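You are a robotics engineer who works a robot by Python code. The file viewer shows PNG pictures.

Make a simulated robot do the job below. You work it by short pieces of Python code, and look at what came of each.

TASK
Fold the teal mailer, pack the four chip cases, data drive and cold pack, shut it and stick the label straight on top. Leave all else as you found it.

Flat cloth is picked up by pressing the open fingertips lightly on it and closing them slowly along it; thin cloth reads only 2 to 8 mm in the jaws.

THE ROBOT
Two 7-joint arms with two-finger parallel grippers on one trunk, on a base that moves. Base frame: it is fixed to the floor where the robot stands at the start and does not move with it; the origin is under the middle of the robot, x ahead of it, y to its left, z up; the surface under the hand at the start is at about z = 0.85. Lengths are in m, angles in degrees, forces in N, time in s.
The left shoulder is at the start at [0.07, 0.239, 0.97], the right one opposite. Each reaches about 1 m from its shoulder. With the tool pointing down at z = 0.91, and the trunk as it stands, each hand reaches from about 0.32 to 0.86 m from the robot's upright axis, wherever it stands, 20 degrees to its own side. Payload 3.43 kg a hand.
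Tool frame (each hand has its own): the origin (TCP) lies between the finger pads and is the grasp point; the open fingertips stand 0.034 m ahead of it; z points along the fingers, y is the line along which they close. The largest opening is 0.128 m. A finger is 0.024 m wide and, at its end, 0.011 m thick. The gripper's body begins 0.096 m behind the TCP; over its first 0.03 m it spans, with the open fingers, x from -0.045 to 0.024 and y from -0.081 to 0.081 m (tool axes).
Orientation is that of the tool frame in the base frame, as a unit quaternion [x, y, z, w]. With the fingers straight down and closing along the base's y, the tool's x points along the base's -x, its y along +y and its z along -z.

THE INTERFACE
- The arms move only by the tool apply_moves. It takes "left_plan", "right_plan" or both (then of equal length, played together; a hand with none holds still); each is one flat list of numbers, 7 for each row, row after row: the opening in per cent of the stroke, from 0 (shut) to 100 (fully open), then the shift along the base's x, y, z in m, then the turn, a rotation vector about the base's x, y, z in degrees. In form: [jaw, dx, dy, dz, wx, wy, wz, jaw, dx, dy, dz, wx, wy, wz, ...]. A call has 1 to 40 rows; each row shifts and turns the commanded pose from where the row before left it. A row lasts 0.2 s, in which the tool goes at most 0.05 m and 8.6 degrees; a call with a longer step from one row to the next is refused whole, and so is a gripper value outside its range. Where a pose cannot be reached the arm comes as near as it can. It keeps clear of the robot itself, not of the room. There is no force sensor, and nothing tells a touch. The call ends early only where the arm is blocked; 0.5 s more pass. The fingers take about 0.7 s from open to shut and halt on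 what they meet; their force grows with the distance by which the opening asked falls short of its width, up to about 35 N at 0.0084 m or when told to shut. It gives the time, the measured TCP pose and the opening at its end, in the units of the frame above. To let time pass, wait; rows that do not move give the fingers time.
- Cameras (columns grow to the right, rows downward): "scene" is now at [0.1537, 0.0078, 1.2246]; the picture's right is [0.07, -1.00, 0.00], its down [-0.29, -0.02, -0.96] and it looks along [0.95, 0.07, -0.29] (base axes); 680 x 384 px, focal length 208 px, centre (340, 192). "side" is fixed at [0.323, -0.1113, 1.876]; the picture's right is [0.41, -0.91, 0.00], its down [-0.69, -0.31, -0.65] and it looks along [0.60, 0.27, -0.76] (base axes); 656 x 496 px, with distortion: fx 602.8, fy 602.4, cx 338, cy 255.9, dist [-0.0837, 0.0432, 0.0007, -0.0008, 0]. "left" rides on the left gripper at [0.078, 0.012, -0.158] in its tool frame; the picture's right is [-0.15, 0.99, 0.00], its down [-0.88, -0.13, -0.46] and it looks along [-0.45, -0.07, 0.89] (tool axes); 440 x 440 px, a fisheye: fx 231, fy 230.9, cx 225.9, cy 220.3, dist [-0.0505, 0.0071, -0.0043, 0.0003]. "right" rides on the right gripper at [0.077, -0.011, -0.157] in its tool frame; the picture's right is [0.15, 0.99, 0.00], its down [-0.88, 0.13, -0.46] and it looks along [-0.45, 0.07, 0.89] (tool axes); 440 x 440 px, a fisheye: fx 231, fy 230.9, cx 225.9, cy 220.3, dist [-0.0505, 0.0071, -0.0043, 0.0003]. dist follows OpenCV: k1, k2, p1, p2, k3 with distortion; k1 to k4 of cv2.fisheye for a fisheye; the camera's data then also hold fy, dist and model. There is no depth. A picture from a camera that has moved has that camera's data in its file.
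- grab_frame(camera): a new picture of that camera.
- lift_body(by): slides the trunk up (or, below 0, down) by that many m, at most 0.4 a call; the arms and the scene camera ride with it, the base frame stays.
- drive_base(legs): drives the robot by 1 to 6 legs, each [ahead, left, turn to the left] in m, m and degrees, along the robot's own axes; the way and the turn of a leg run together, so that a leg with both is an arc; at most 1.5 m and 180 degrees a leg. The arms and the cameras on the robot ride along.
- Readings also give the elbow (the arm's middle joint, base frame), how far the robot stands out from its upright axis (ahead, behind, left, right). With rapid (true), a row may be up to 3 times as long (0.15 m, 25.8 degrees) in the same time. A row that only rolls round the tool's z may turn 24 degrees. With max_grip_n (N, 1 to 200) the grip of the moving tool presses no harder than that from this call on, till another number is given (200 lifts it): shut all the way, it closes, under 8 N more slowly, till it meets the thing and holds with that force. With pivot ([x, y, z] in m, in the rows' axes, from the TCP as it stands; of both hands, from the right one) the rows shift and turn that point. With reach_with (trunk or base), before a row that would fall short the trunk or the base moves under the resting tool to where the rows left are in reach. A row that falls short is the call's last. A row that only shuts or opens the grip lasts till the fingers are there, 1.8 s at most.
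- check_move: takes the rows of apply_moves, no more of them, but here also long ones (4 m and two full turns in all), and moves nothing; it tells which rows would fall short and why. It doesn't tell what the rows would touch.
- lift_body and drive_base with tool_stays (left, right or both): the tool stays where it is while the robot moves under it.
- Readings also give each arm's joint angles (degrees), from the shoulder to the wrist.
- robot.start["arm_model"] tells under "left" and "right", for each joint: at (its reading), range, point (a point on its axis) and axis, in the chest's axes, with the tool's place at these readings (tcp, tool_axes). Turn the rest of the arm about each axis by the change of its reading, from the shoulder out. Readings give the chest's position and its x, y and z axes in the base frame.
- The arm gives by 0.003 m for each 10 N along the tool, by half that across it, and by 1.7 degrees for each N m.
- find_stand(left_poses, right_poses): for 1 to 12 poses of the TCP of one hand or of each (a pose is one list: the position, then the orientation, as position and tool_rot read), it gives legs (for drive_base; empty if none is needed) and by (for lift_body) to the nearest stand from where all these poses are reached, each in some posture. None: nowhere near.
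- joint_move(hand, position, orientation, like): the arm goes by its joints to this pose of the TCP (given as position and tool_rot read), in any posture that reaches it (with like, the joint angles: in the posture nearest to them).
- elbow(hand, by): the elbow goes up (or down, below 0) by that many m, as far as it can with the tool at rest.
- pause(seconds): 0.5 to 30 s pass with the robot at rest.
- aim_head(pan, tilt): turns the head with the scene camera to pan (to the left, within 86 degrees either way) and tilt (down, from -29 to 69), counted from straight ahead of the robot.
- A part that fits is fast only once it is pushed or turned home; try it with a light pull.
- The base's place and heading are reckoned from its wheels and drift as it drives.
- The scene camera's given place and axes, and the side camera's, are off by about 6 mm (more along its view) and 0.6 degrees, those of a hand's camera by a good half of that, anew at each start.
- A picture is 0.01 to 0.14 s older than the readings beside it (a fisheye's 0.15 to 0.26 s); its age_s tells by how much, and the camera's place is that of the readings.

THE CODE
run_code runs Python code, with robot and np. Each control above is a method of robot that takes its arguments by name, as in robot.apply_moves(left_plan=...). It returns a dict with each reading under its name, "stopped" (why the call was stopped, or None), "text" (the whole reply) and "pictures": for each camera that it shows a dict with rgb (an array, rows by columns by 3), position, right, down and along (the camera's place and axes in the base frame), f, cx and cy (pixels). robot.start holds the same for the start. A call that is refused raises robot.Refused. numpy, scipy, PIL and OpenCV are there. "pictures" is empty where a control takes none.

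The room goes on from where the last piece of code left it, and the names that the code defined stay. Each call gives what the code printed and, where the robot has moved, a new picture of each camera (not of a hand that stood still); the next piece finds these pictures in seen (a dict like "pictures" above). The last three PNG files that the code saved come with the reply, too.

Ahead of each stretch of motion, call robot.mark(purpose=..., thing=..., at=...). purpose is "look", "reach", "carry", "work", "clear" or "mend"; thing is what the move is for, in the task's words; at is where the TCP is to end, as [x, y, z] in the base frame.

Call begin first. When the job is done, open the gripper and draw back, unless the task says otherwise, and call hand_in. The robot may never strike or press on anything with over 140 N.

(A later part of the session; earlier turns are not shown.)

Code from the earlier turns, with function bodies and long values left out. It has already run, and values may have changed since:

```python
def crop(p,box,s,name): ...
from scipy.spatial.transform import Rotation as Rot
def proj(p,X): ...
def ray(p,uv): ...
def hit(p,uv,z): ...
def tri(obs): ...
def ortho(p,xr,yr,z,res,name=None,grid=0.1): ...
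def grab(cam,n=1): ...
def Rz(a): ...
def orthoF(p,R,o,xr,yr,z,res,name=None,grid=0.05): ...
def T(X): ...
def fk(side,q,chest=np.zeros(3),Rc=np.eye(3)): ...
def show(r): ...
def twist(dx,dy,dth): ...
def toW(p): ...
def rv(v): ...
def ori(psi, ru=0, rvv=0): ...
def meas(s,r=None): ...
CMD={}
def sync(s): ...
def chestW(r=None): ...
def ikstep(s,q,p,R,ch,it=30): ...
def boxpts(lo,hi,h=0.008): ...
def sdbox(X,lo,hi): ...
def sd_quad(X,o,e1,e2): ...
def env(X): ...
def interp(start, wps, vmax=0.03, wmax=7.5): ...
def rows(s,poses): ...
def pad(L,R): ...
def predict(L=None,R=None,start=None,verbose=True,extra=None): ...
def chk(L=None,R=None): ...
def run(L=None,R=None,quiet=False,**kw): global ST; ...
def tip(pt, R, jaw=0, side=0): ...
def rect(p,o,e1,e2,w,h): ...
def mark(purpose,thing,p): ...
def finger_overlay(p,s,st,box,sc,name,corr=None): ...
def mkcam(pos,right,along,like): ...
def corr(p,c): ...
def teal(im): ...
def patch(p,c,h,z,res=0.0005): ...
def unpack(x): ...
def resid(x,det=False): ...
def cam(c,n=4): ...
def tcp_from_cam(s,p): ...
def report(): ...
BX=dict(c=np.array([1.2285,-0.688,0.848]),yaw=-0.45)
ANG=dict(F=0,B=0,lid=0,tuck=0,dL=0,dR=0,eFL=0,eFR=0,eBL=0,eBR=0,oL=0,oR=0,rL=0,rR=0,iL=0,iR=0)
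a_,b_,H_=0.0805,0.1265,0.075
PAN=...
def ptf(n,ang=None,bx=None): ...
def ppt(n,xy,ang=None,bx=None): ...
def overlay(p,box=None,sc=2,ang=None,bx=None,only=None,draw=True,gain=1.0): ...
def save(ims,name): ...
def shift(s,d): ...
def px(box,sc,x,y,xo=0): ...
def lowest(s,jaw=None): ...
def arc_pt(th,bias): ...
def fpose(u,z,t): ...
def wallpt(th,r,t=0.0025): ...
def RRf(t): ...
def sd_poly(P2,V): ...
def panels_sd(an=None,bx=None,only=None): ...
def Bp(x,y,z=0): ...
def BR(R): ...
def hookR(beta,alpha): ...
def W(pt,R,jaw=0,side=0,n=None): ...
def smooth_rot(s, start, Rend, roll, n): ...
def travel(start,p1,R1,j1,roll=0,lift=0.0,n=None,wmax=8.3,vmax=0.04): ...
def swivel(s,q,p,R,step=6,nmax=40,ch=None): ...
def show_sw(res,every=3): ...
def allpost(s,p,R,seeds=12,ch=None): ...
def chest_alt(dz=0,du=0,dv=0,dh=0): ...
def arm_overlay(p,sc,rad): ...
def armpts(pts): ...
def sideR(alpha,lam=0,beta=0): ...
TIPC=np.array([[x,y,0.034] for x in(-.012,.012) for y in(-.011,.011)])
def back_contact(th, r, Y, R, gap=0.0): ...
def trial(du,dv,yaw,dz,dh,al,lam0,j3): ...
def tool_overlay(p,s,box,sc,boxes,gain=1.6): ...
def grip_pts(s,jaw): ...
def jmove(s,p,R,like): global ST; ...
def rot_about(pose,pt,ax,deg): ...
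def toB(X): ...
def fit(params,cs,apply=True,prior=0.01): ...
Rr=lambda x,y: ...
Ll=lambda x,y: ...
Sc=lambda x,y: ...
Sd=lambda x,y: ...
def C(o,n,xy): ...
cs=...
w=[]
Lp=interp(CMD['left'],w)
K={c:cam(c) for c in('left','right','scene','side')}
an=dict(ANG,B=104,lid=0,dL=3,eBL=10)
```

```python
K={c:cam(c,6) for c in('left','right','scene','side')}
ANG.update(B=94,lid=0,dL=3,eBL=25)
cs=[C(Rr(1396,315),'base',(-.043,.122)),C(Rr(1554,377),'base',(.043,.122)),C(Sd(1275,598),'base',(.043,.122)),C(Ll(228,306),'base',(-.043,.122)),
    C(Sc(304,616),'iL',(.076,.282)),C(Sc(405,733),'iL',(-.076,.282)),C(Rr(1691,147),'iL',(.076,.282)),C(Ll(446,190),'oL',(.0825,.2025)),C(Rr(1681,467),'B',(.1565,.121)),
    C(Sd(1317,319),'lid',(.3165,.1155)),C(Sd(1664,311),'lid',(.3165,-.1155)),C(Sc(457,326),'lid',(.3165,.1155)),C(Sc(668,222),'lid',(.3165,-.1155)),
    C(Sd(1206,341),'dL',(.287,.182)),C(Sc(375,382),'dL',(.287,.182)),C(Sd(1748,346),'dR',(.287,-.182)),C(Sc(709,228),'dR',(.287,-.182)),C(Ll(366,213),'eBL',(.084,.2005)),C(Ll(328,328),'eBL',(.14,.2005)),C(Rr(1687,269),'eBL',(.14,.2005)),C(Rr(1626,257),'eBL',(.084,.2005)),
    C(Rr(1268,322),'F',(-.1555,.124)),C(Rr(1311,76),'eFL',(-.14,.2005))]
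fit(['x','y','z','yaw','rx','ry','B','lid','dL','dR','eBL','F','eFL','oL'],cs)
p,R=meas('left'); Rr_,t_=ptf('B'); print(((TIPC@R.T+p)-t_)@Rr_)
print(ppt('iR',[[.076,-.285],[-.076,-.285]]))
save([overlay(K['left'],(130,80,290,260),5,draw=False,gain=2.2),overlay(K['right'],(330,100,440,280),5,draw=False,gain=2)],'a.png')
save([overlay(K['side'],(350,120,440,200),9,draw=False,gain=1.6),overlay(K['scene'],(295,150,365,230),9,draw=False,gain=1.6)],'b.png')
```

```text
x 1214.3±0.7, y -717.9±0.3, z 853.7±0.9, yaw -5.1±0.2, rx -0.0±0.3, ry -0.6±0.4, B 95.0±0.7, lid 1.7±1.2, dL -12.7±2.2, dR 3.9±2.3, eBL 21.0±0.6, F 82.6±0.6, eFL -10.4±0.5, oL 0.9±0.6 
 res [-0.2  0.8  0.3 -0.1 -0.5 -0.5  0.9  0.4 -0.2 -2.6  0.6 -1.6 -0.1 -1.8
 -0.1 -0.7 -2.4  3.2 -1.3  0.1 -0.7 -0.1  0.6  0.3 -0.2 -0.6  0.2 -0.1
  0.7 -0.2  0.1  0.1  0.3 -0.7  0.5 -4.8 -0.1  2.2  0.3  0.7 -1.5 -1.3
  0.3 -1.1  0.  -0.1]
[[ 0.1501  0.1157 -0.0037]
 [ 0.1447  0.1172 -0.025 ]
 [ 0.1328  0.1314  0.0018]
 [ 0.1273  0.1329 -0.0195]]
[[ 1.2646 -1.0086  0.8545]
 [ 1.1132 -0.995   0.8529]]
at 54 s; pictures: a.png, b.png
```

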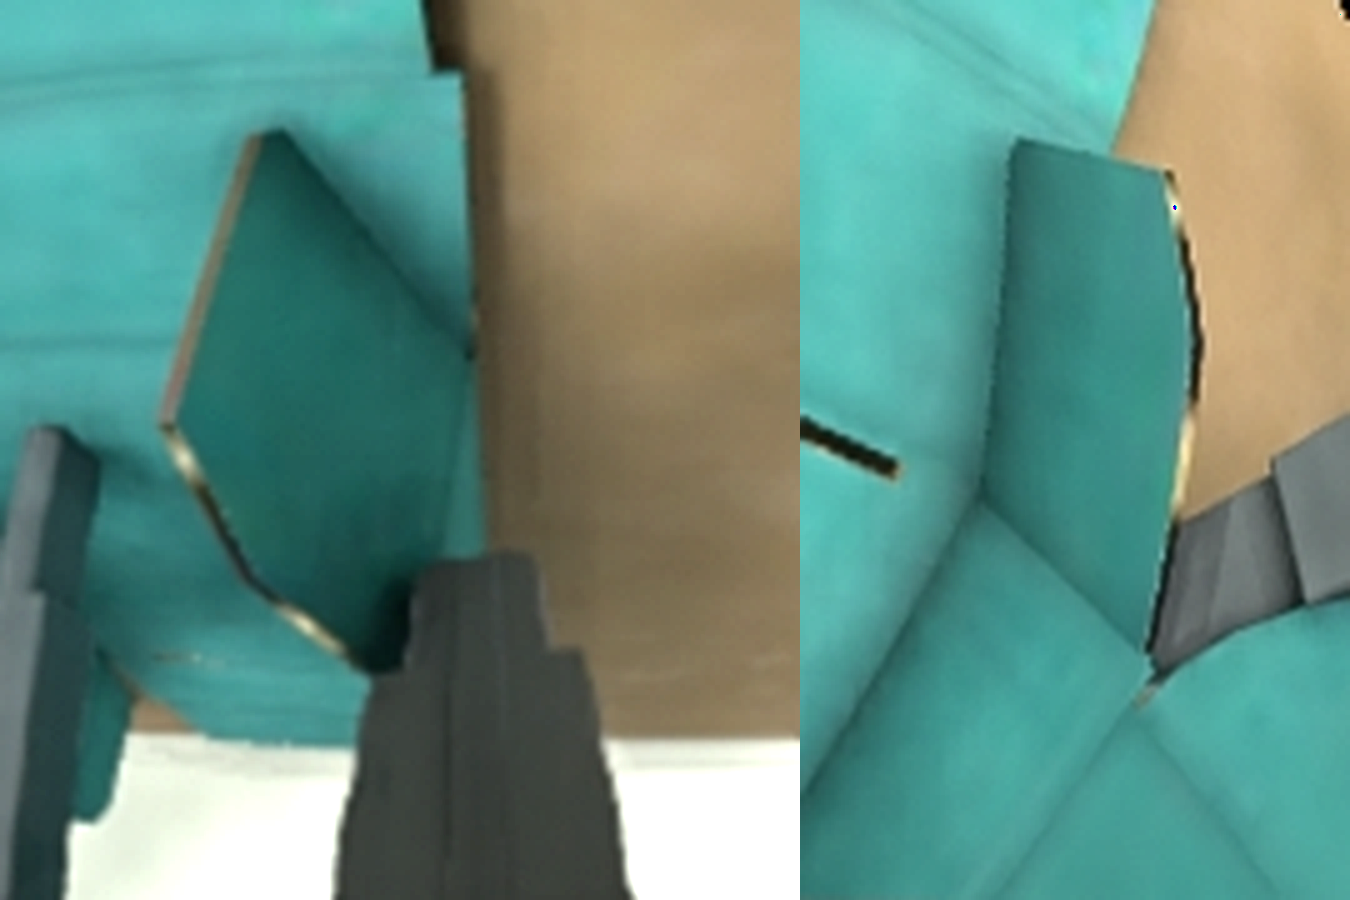

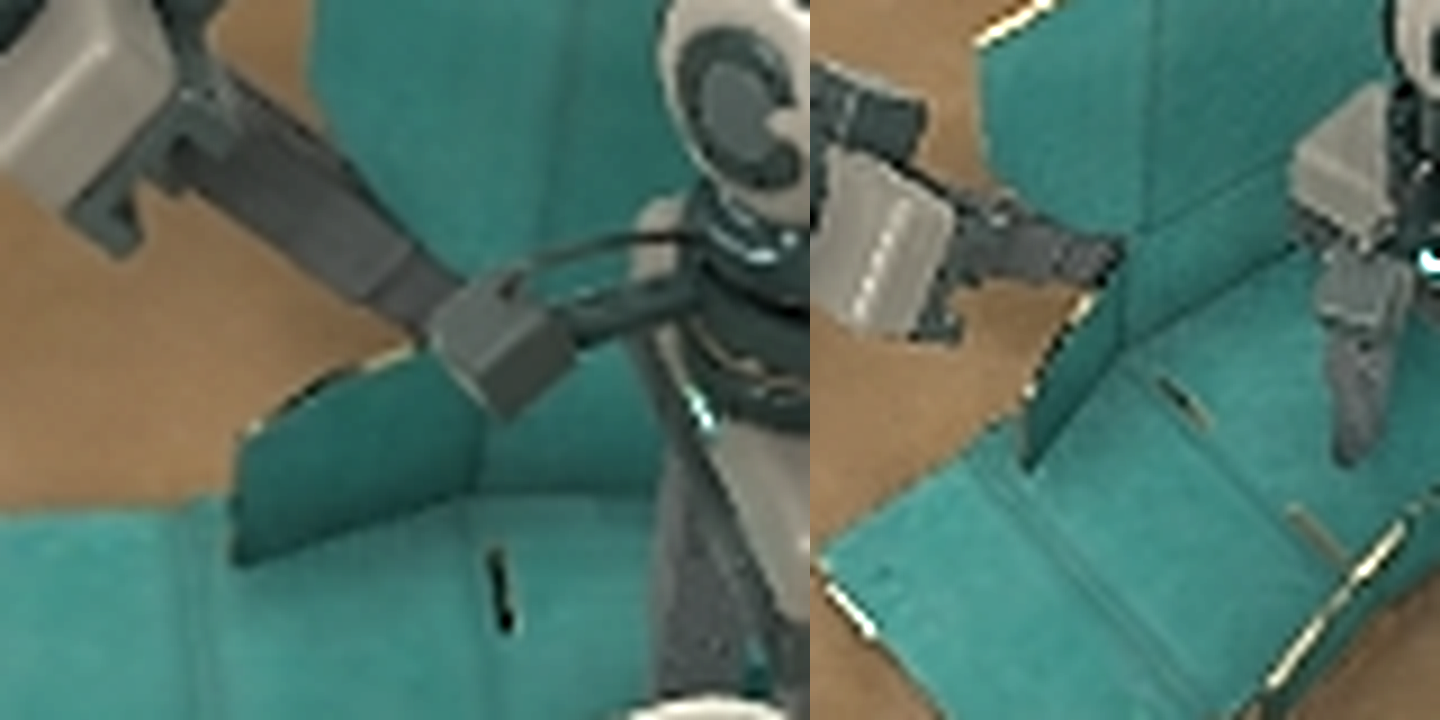

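```python
BX.update(rx=0,ry=0,tilt=np.eye(3)); BX['c']=np.array([1.2143,-0.7179,0.8505])
p,R=meas('left'); print('R vs B',np.degrees(Rot.from_matrix(CMD['left'][1]@sideR(41,10).T).as_rotvec()))
def corner_pose(th,r,Y,R,up=0):
    a=np.radians(th); e=BR(np.array([np.cos(a),0,np.sin(a)])); n=BR(np.array([-np.sin(a),0,np.cos(a)]))
    c=Bp(a_,Y,up)+e*r-n*0.0015; p=c-R@[-0.012,-0.011,0.034]; ex=((TIPC@R.T+p-c)@n).max()
    return (p-n*ex,R,0)
def bodyclr(poses,angs,s='left',parts=('body','cam')):
    for (p,R,j),an in zip(poses,angs):
        f=panels_sd(dict(ANG,**an)); gp={k:v@R.T+p for k,v in grip_pts(s,j).items()}; o={}
        for part in parts:
            d={k:v.min() for k,v in f(gp[part]).items()}; k=min(d,key=d.get); o[part]=(k,round(float(d[k]),3))
        print('   ',an,o)
for be,al in((22,46),(30,46),(30,54)):
    ks=[(92,.065,.117,sideR(41,10,-3),1),(88,.058,.117,sideR(41,10,0),1),(82,.057,.116,sideR(al,0,be),4),(79,.060,.088,sideR(al,0,be),3)]
    Lp=interp(CMD['left'],[corner_pose(*k[:4])+(k[4],) for k in ks]); print(be,al); predict(Lp); chk(Lp)
    bodyclr([Lp[1],Lp[5],Lp[8]],[dict(B=88,dL=-6,lid=0),dict(B=82,dL=-6,lid=0),dict(B=79,dL=-6,lid=0)],parts=('fm','body','cam'))
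```

```text
R vs B [ 0.     -0.      2.9015]
22 46
rows 9 close: {'larm:sign': (0.059, 0)}
  left q [ 103.   17. -147.   84. -152.  -17. -109.] elbow [ 1.396 -0.236  1.34 ] ikerr 0.0001
check: every row is in reach
    {'B': 88, 'dL': -6, 'lid': 0} {'fm': ('B', 0.001), 'body': ('dL', 0.018), 'cam': ('iL', 0.099)}
    {'B': 82, 'dL': -6, 'lid': 0} {'fm': ('B', -0.0), 'body': ('dL', 0.003), 'cam': ('dL', 0.113)}
    {'B': 79, 'dL': -6, 'lid': 0} {'fm': ('lid', -0.001), 'body': ('dL', -0.001), 'cam': ('dL', 0.086)}
30 46
rows 9 close: {'larm:sign': (0.059, 0)}
  left q [ 101.   16. -147.   78. -161.  -27. -106.] elbow [ 1.393 -0.244  1.329] ikerr 0.0001
check: every row is in reach
    {'B': 88, 'dL': -6, 'lid': 0} {'fm': ('B', 0.001), 'body': ('dL', 0.018), 'cam': ('iL', 0.099)}
    {'B': 82, 'dL': -6, 'lid': 0} {'fm': ('B', -0.0), 'body': ('dL', 0.004), 'cam': ('dL', 0.116)}
    {'B': 79, 'dL': -6, 'lid': 0} {'fm': ('B', -0.0), 'body': ('dL', -0.001), 'cam': ('dL', 0.092)}
30 54
rows 9 close: {'larm:sign': (0.059, 0)}
  left q [ 103.   14. -147.   81. -164.  -22. -102.] elbow [ 1.387 -0.251  1.341] ikerr 0.0311
check: left hand would fall short: row 6, 7, 8, 9 (row 6: joint 3, 5 at its end (1 is at the shoulder); short by 0.007 m and 9.0 degrees; another posture of the arm reaches the last pose; with reach_with the robot looks for a place from which the rows are in reach)
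    {'B': 88, 'dL': -6, 'lid': 0} {'fm': ('B', 0.001), 'body': ('dL', 0.018), 'cam': ('iL', 0.099)}
    {'B': 82, 'dL': -6, 'lid': 0} {'fm': ('dL', -0.0), 'body': ('dL', -0.001), 'cam': ('dL', 0.101)}
    {'B': 79, 'dL': -6, 'lid': 0} {'fm': ('B', -0.0), 'body': ('dL', -0.001), 'cam': ('dL', 0.076)}
at 54 s; pictures: scene, side
```

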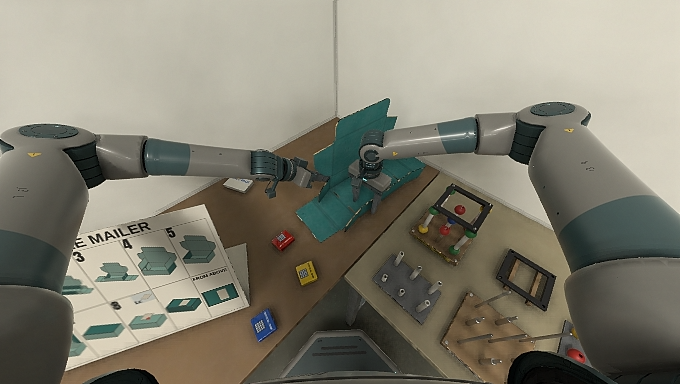

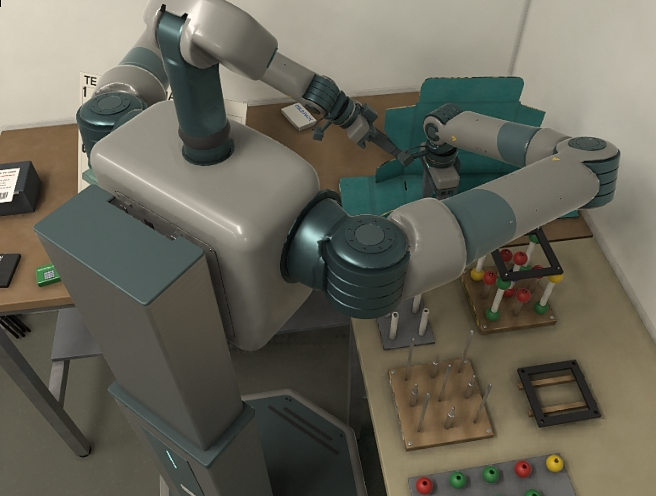

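```python
def rollR(R,deg): return R@Rz(np.radians(deg))
Rc=CMD['left'][1]; Rr1=rollR(Rc,22); print('x axis',toB(BX['c']+Rr1[:,0]),toB(BX['c']+Rc[:,0]))
Rs=lambda al,lam: rollR(sideR(al,lam,-2),22)
ks=[(91,.066,.117,Rc,0,1),(88,.058,.117,rollR(Rc,8),0,1),(88,.057,.116,Rs(41,9),0,2),(98,.057,.115,Rs(41,9),.002,1),(108,.057,.114,Rs(42,8),.004,1),(116,.057,.113,Rs(43,7),.005,1),(123,.057,.112,Rs(44,6),.006,1)]
Lp=interp(CMD['left'],[corner_pose(*k[:5])+(k[5],) for k in ks])
pR,RRc,jR=CMD['right']; piv=pR+RRc@[0,0.04,0.034]
P1=rot_about(CMD['right'],piv,BR(np.array([0,1,0])),-1.0); P1=(P1[0]+[0,-0.002,0.007],P1[1],P1[2])
Rp=interp(CMD['right'],[(None,None,None,2),P1+(2,)])
predict(Lp,Rp); chk(Lp,Rp)
bodyclr([Lp[1],Lp[3],Lp[4],Lp[5],Lp[7]],[dict(B=b,dL=-8,lid=l) for b,l in((88,0),(88,0),(98,0),(108,-5),(123,-22))],parts=('fm','body','cam'))
```

```text
x axis [ 0.2163  0.62   -0.7542] [-0.1641  0.6486 -0.7432]
rows 8 close: {'larm:sign': (0.058, 0)}
  left q [  91.   31. -121.  105. -142.   22. -137.] elbow [ 1.438 -0.148  1.26 ] ikerr 0.0
  right q [  85.   26. -108.   98.  -97.   72.  -64.] elbow [ 0.872 -0.765  1.229] ikerr 0.0
check: every row is in reach
    {'B': 88, 'dL': -8, 'lid': 0} {'fm': ('B', 0.0), 'body': ('dL', 0.019), 'cam': ('iL', 0.098)}
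    {'B': 88, 'dL': -8, 'lid': 0} {'fm': ('B', 0.0), 'body': ('dL', 0.016), 'cam': ('iL', 0.108)}
    {'B': 98, 'dL': -8, 'lid': 0} {'fm': ('B', 0.0), 'body': ('dL', 0.02), 'cam': ('iL', 0.105)}
    {'B': 108, 'dL': -8, 'lid': -5} {'fm': ('B', 0.001), 'body': ('dL', 0.02), 'cam': ('iL', 0.104)}
    {'B': 123, 'dL': -8, 'lid': -22} {'fm': ('B', 0.004), 'body': ('dL', 0.016), 'cam': ('iL', 0.106)}
at 54 s; pictures: scene, side
```

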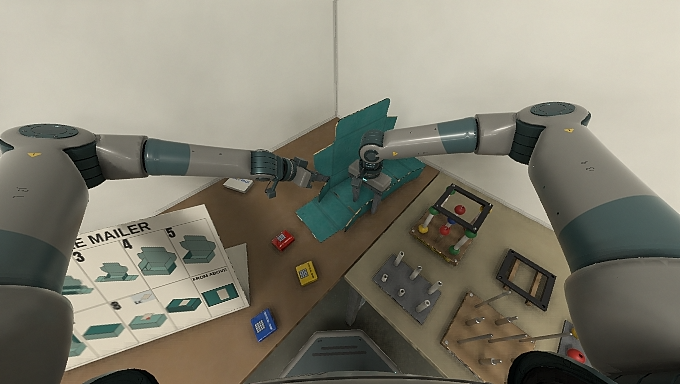

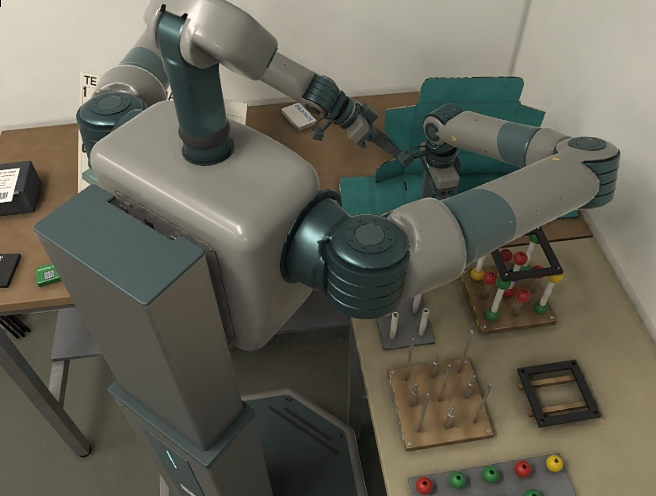

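```python
mark('mend','teal mailer back wall',Lp[3][0]); run(Lp[:4],Rp)
K={c:cam(c) for c in('left','right','scene','side')}
an=dict(ANG,B=88,lid=0,dL=-8,eBL=20)
save([overlay(K['left'],(0,0,440,300),2,an),overlay(K['right'],(0,0,440,300),2,an)],'a.png')
save([overlay(K['side'],(350,120,440,200),9,draw=False,gain=1.6),overlay(K['scene'],(295,150,365,230),9,draw=False,gain=1.6)],'b.png')
```

```text
t 55.7
  left p [ 1.328  -0.5821  0.9255] dev [ 0.9 -1.4  3.4] cam [ 2.1 -0.8  1.7] deg [-0.  -0.   0.3] open 0.0 q [  91   34 -122  102 -142   14 -138] el [ 1.44 -0.13  1.26]
  right p [ 1.1592 -0.6347  0.8867] dev [ 1.5 -3.8  6.7] cam [ 0.8 -3.   5.2] deg [-0.3 -1.1 -0.5] open 0.0707 q [  86   27 -108  100  -98   72  -62] el [ 0.87 -0.77  1.23]
at 56 s; pictures: scene, left, side, a.png, b.png
```

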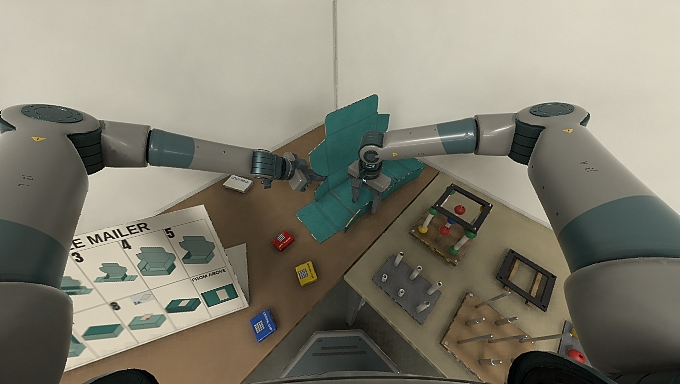

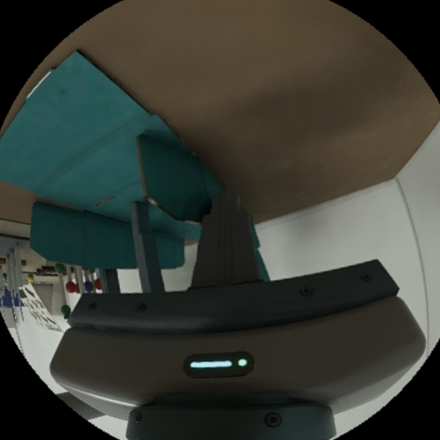

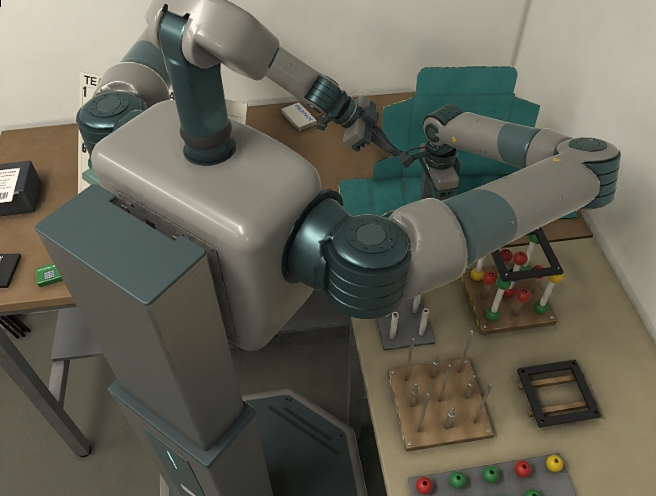

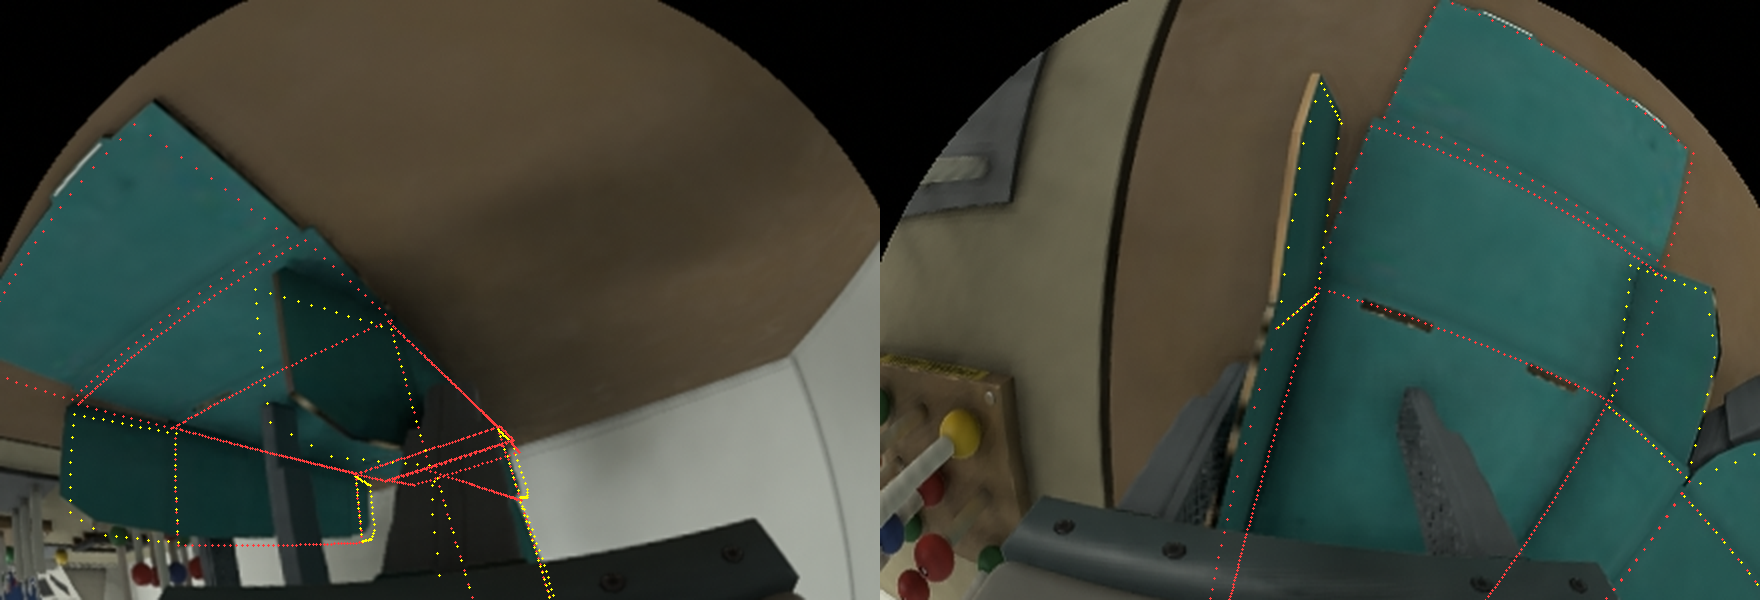

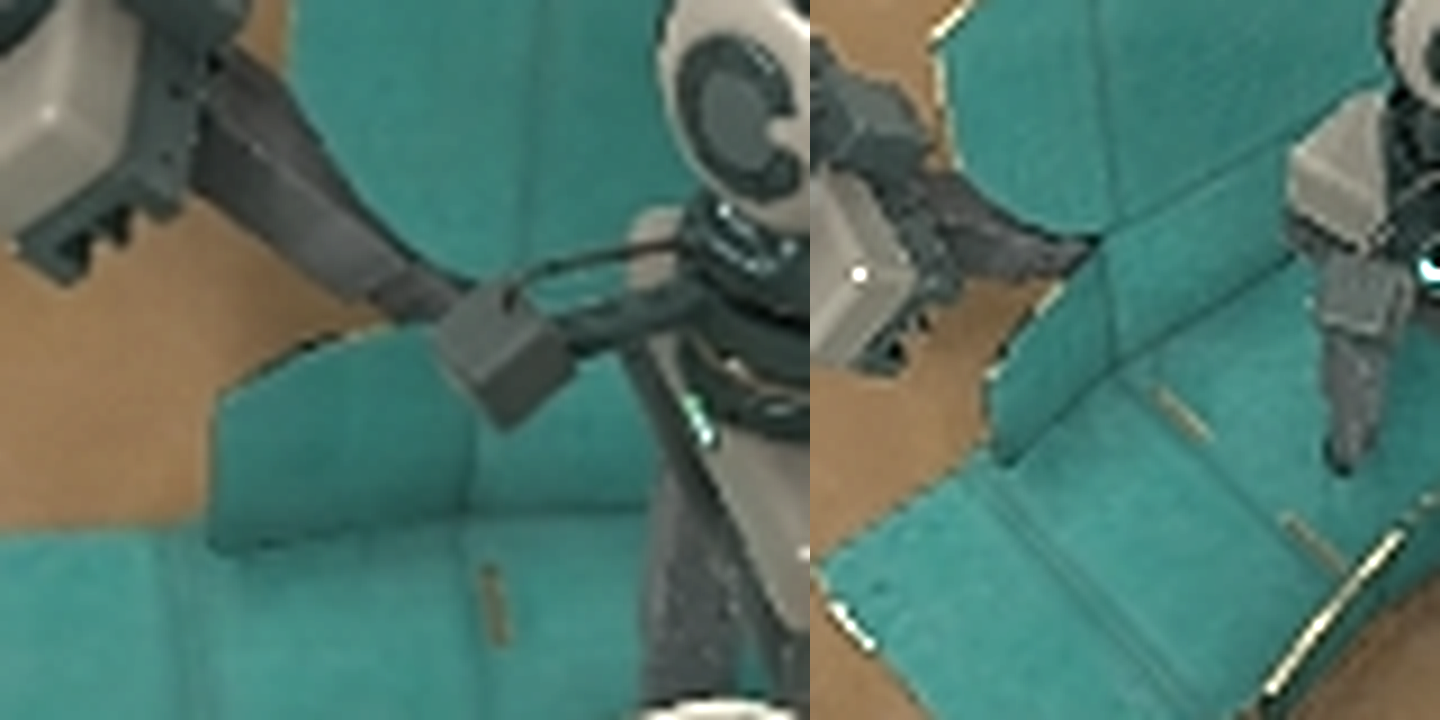

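```python
mark('work','teal mailer back wall',Lp[-1][0]); run(Lp[4:])
K={c:cam(c) for c in('left','right','scene','side')}
an=dict(ANG,B=120,lid=-18,dL=-3,eBL=5)
save([overlay(K['left'],(0,0,440,300),2,an),overlay(K['right'],(0,0,440,300),2,an)],'a.png')
save([overlay(K['scene'],(220,60,440,260),4,an),overlay(K['side'],(290,10,560,230),3.4,an)],'b.png')
```

```text
t 57.1
  left p [ 1.3014 -0.5816  0.93  ] dev [5.5 1.2 5.9] cam [5.5 2.5 3.3] deg [-0.3 -0.6  0.7] open 0.0 q [  91   32 -121  107 -143   23 -137] el [ 1.44 -0.14  1.26]
  right p [ 1.1577 -0.6326  0.8894] dev [-0.  -1.7  9.4] cam [-0.3 -2.8  8.5] deg [-0.1 -1.1 -0.4] open 0.0699 q [  86   27 -107  100  -98   72  -62] el [ 0.87 -0.77  1.24]
at 57 s; pictures: scene, right, left, side, a.png, b.png
```

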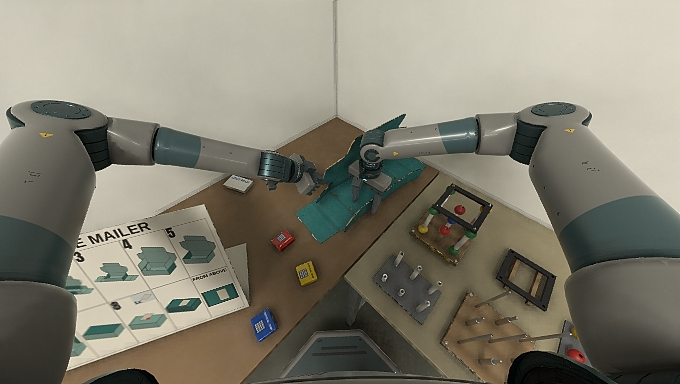

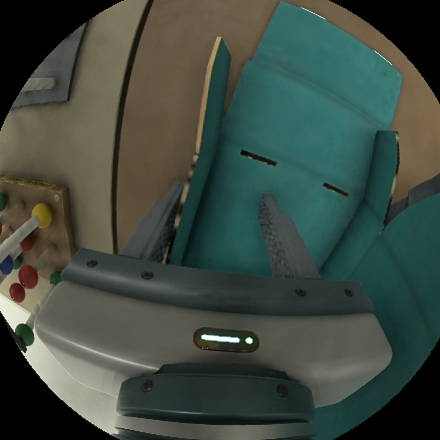

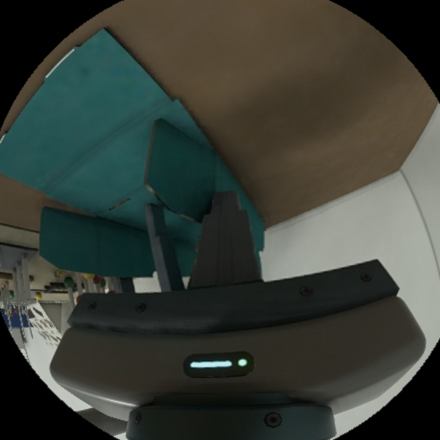

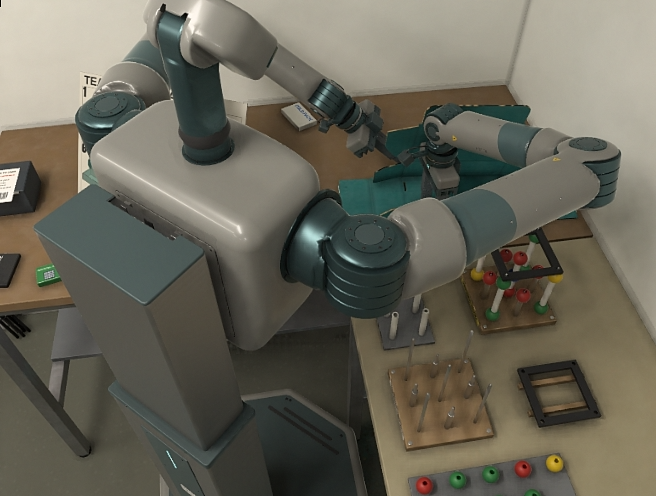

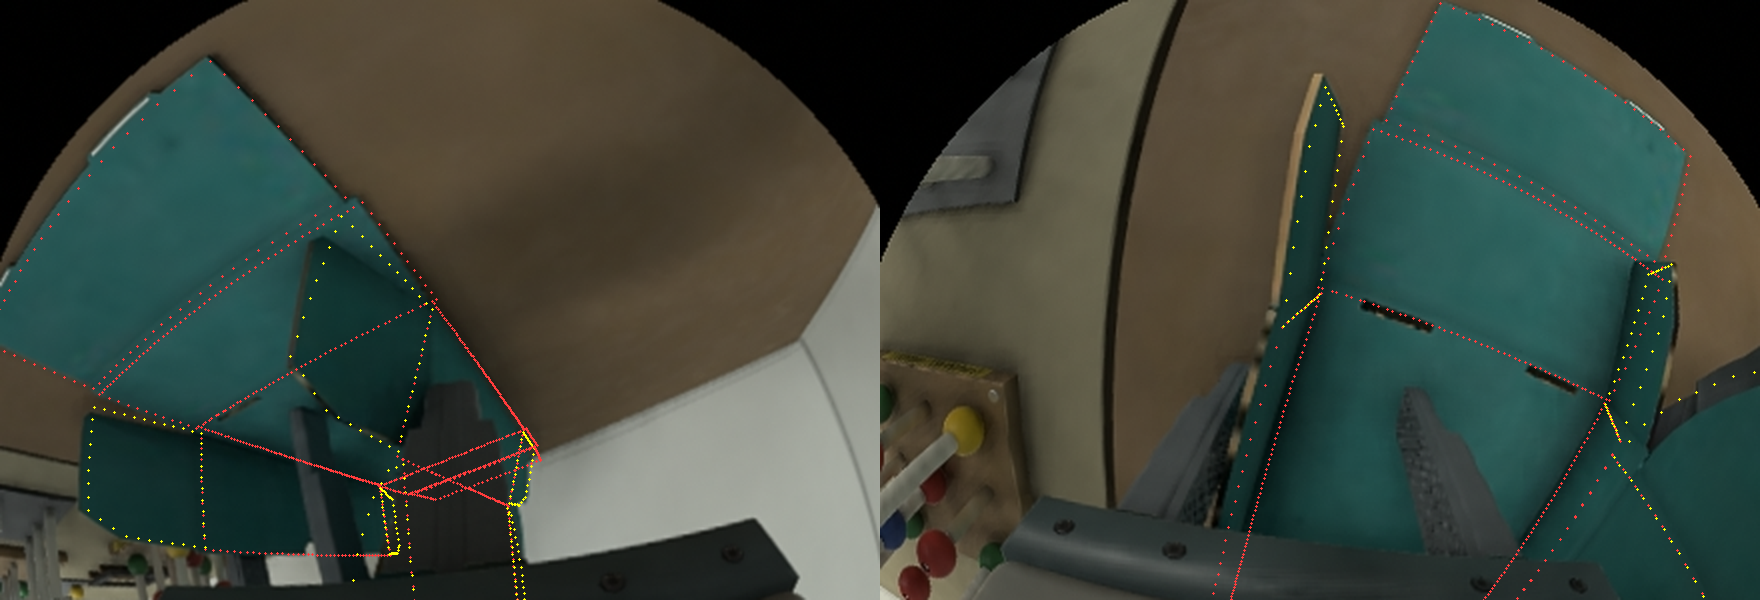

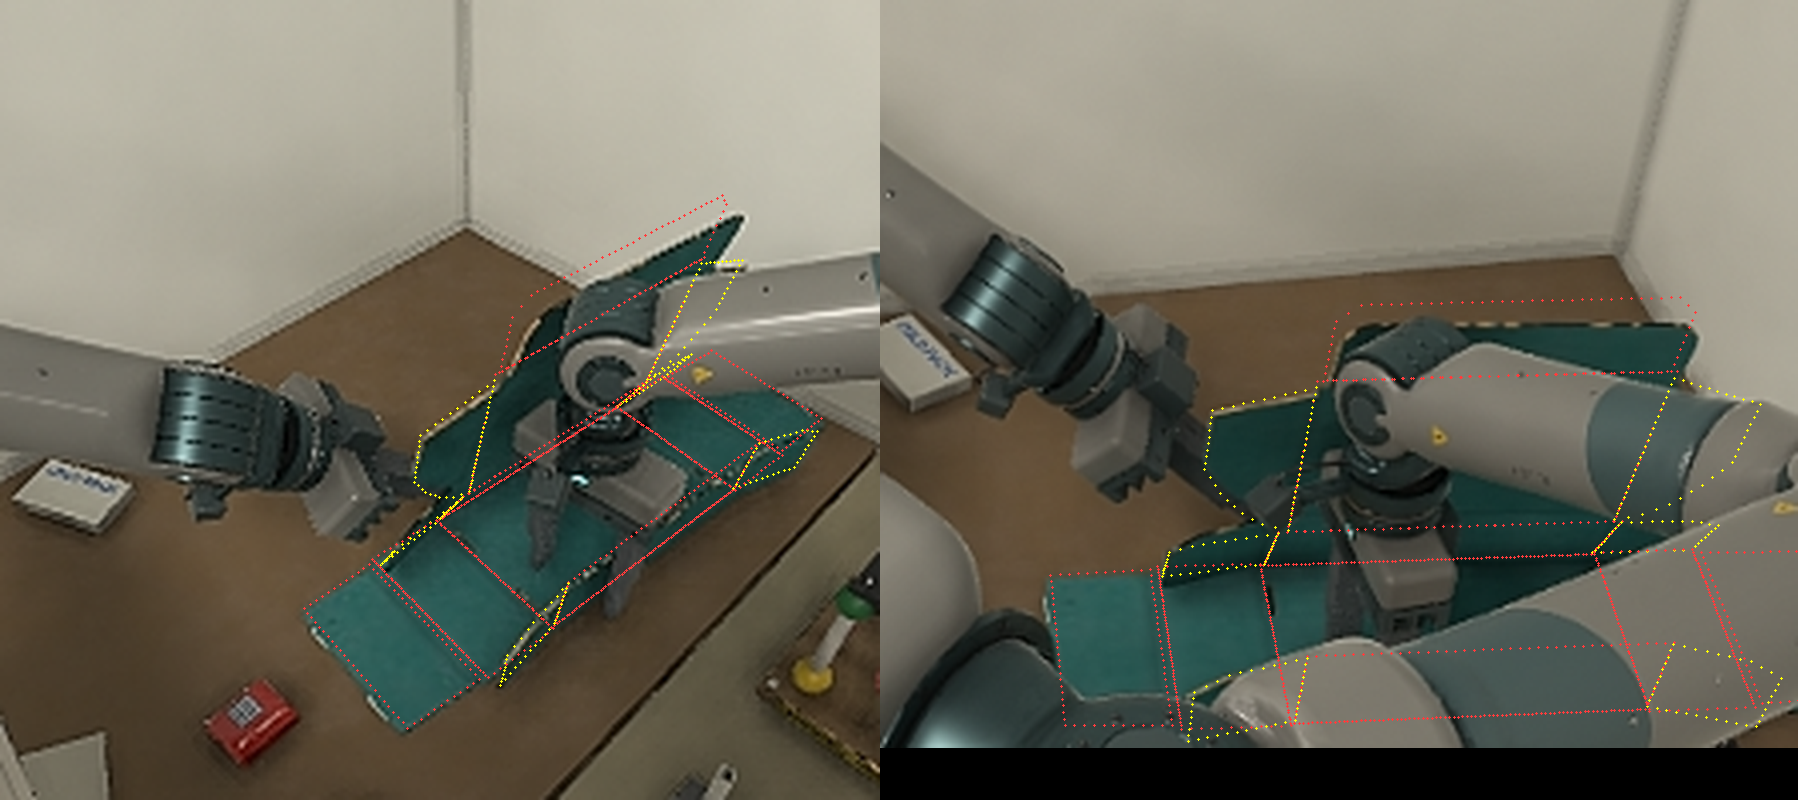

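```python
for c in ['scene','side','left','right']: K[c]=cam(c,3)
save([crop(K['scene'],(0,0,680,384),2)],'a.png')
save([crop(K['side'],(0,0,656,496),2)],'b.png')
save([crop(K['left'],(0,0,440,440),2),crop(K['right'],(0,0,440,440),2)],'c.png')
```

```text
Traceback (most recent call last):
  File "code63", line 3, in <module>
    save([crop(K['scene'],(0,0,680,384),2)],'a.png')
          ~~~~^^^^^^^^^^^^^^^^^^^^^^^^^^^^
TypeError: crop() missing 1 required positional argument: 'name'
at 57 s; pictures: none, as the robot has not moved
```

```python
for k,v in PAN.items(): print(k,v)
save([overlay(K['scene'],None,2,draw=False)],'a.png')
save([overlay(K['side'],None,2,draw=False)],'b.png')
save([overlay(K['left'],None,2,draw=False),overlay(K['right'],None,2,draw=False)],'c.png')
```

```text
base (None, None, None, [(-0.0805, -0.1265), (0.0805, -0.1265), (0.0805, 0.1265), (-0.0805, 0.1265)])
F ('base', (-0.0805, 0), (0, 1, 0), [(-0.0805, -0.124), (-0.0805, 0.124), (-0.1555, 0.124), (-0.1555, -0.124)])
B ('base', (0.0805, 0), (0, -1, 0), [(0.0805, -0.124), (0.0805, 0.124), (0.1565, 0.124), (0.1565, -0.124)])
lid ('B', (0.1565, 0), (0, -1, 0), [(0.1565, -0.1175), (0.1565, 0.1175), (0.3165, 0.1175), (0.3165, -0.1175)])
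tuck ('lid', (0.3165, 0), (0, -1, 0), [(0.3165, -0.1135), (0.3165, 0.1135), (0.372, 0.1135), (0.3855, 0.1), (0.3855, -0.1), (0.372, -0.1135)])
dL ('lid', (0, 0.1175), (1, 0, 0), [(0.159, 0.1175), (0.165, 0.136), (0.178, 0.152), (0.2, 0.169), (0.226, 0.182), (0.287, 0.182), (0.31, 0.1175)])
eFL ('F', (0, 0.124), (1, 0, 0), [(-0.084, 0.124), (-0.084, 0.2005), (-0.14, 0.2005), (-0.151, 0.177), (-0.154, 0.124)])
eBL ('B', (0, 0.124), (1, 0, 0), [(0.084, 0.124), (0.084, 0.2005), (0.14, 0.2005), (0.151, 0.177), (0.154, 0.124)])
oL ('base', (0, 0.1265), (1, 0, 0), [(-0.0825, 0.1265), (0.0825, 0.1265), (0.0825, 0.2025), (-0.0825, 0.2025)])
rL ('oL', (0, 0.2025), (1, 0, 0), [(-0.079, 0.2025), (0.079, 0.2025), (0.079, 0.2085), (-0.079, 0.2085)])
iL ('rL', (0, 0.2085), (1, 0, 0), [(-0.079, 0.2085), (0.079, 0.2085), (0.076, 0.282), (-0.076, 0.282)])
dR ('lid', (0, -0.1175), (-1, 0, 0), [(0.159, -0.1175), (0.165, -0.136), (0.178, -0.152), (0.2, -0.169), (0.226, -0.182), (0.287, -0.182), (0.31, -0.1175)])
eFR ('F', (0, -0.124), (-1, 0, 0), [(-0.084, -0.124), (-0.084, -0.2005), (-0.14, -0.2005), (-0.151, -0.177), (-0.154, -0.124)])
eBR ('B', (0, -0.124), (-1, 0, 0), [(0.084, -0.124), (0.084, -0.2005), (0.14, -0.2005), (0.151, -0.177), (0.154, -0.124)])
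oR ('base', (0, -0.1265), (-1, 0, 0), [(-0.0825, -0.1265), (0.0825, -0.1265), (0.0825, -0.2025), (-0.0825, -0.2025)])
rR ('oR', (0, -0.2025), (-1, 0, 0), [(-0.079, -0.2025), (0.079, -0.2025), (0.079, -0.2085), (-0.079, -0.2085)])
iR ('rR', (0, -0.2085), (-1, 0, 0), [(-0.079, -0.2085), (0.079, -0.2085), (0.076, -0.282), (-0.076, -0.282)])
at 57 s; pictures: a.png, b.png, c.png
```

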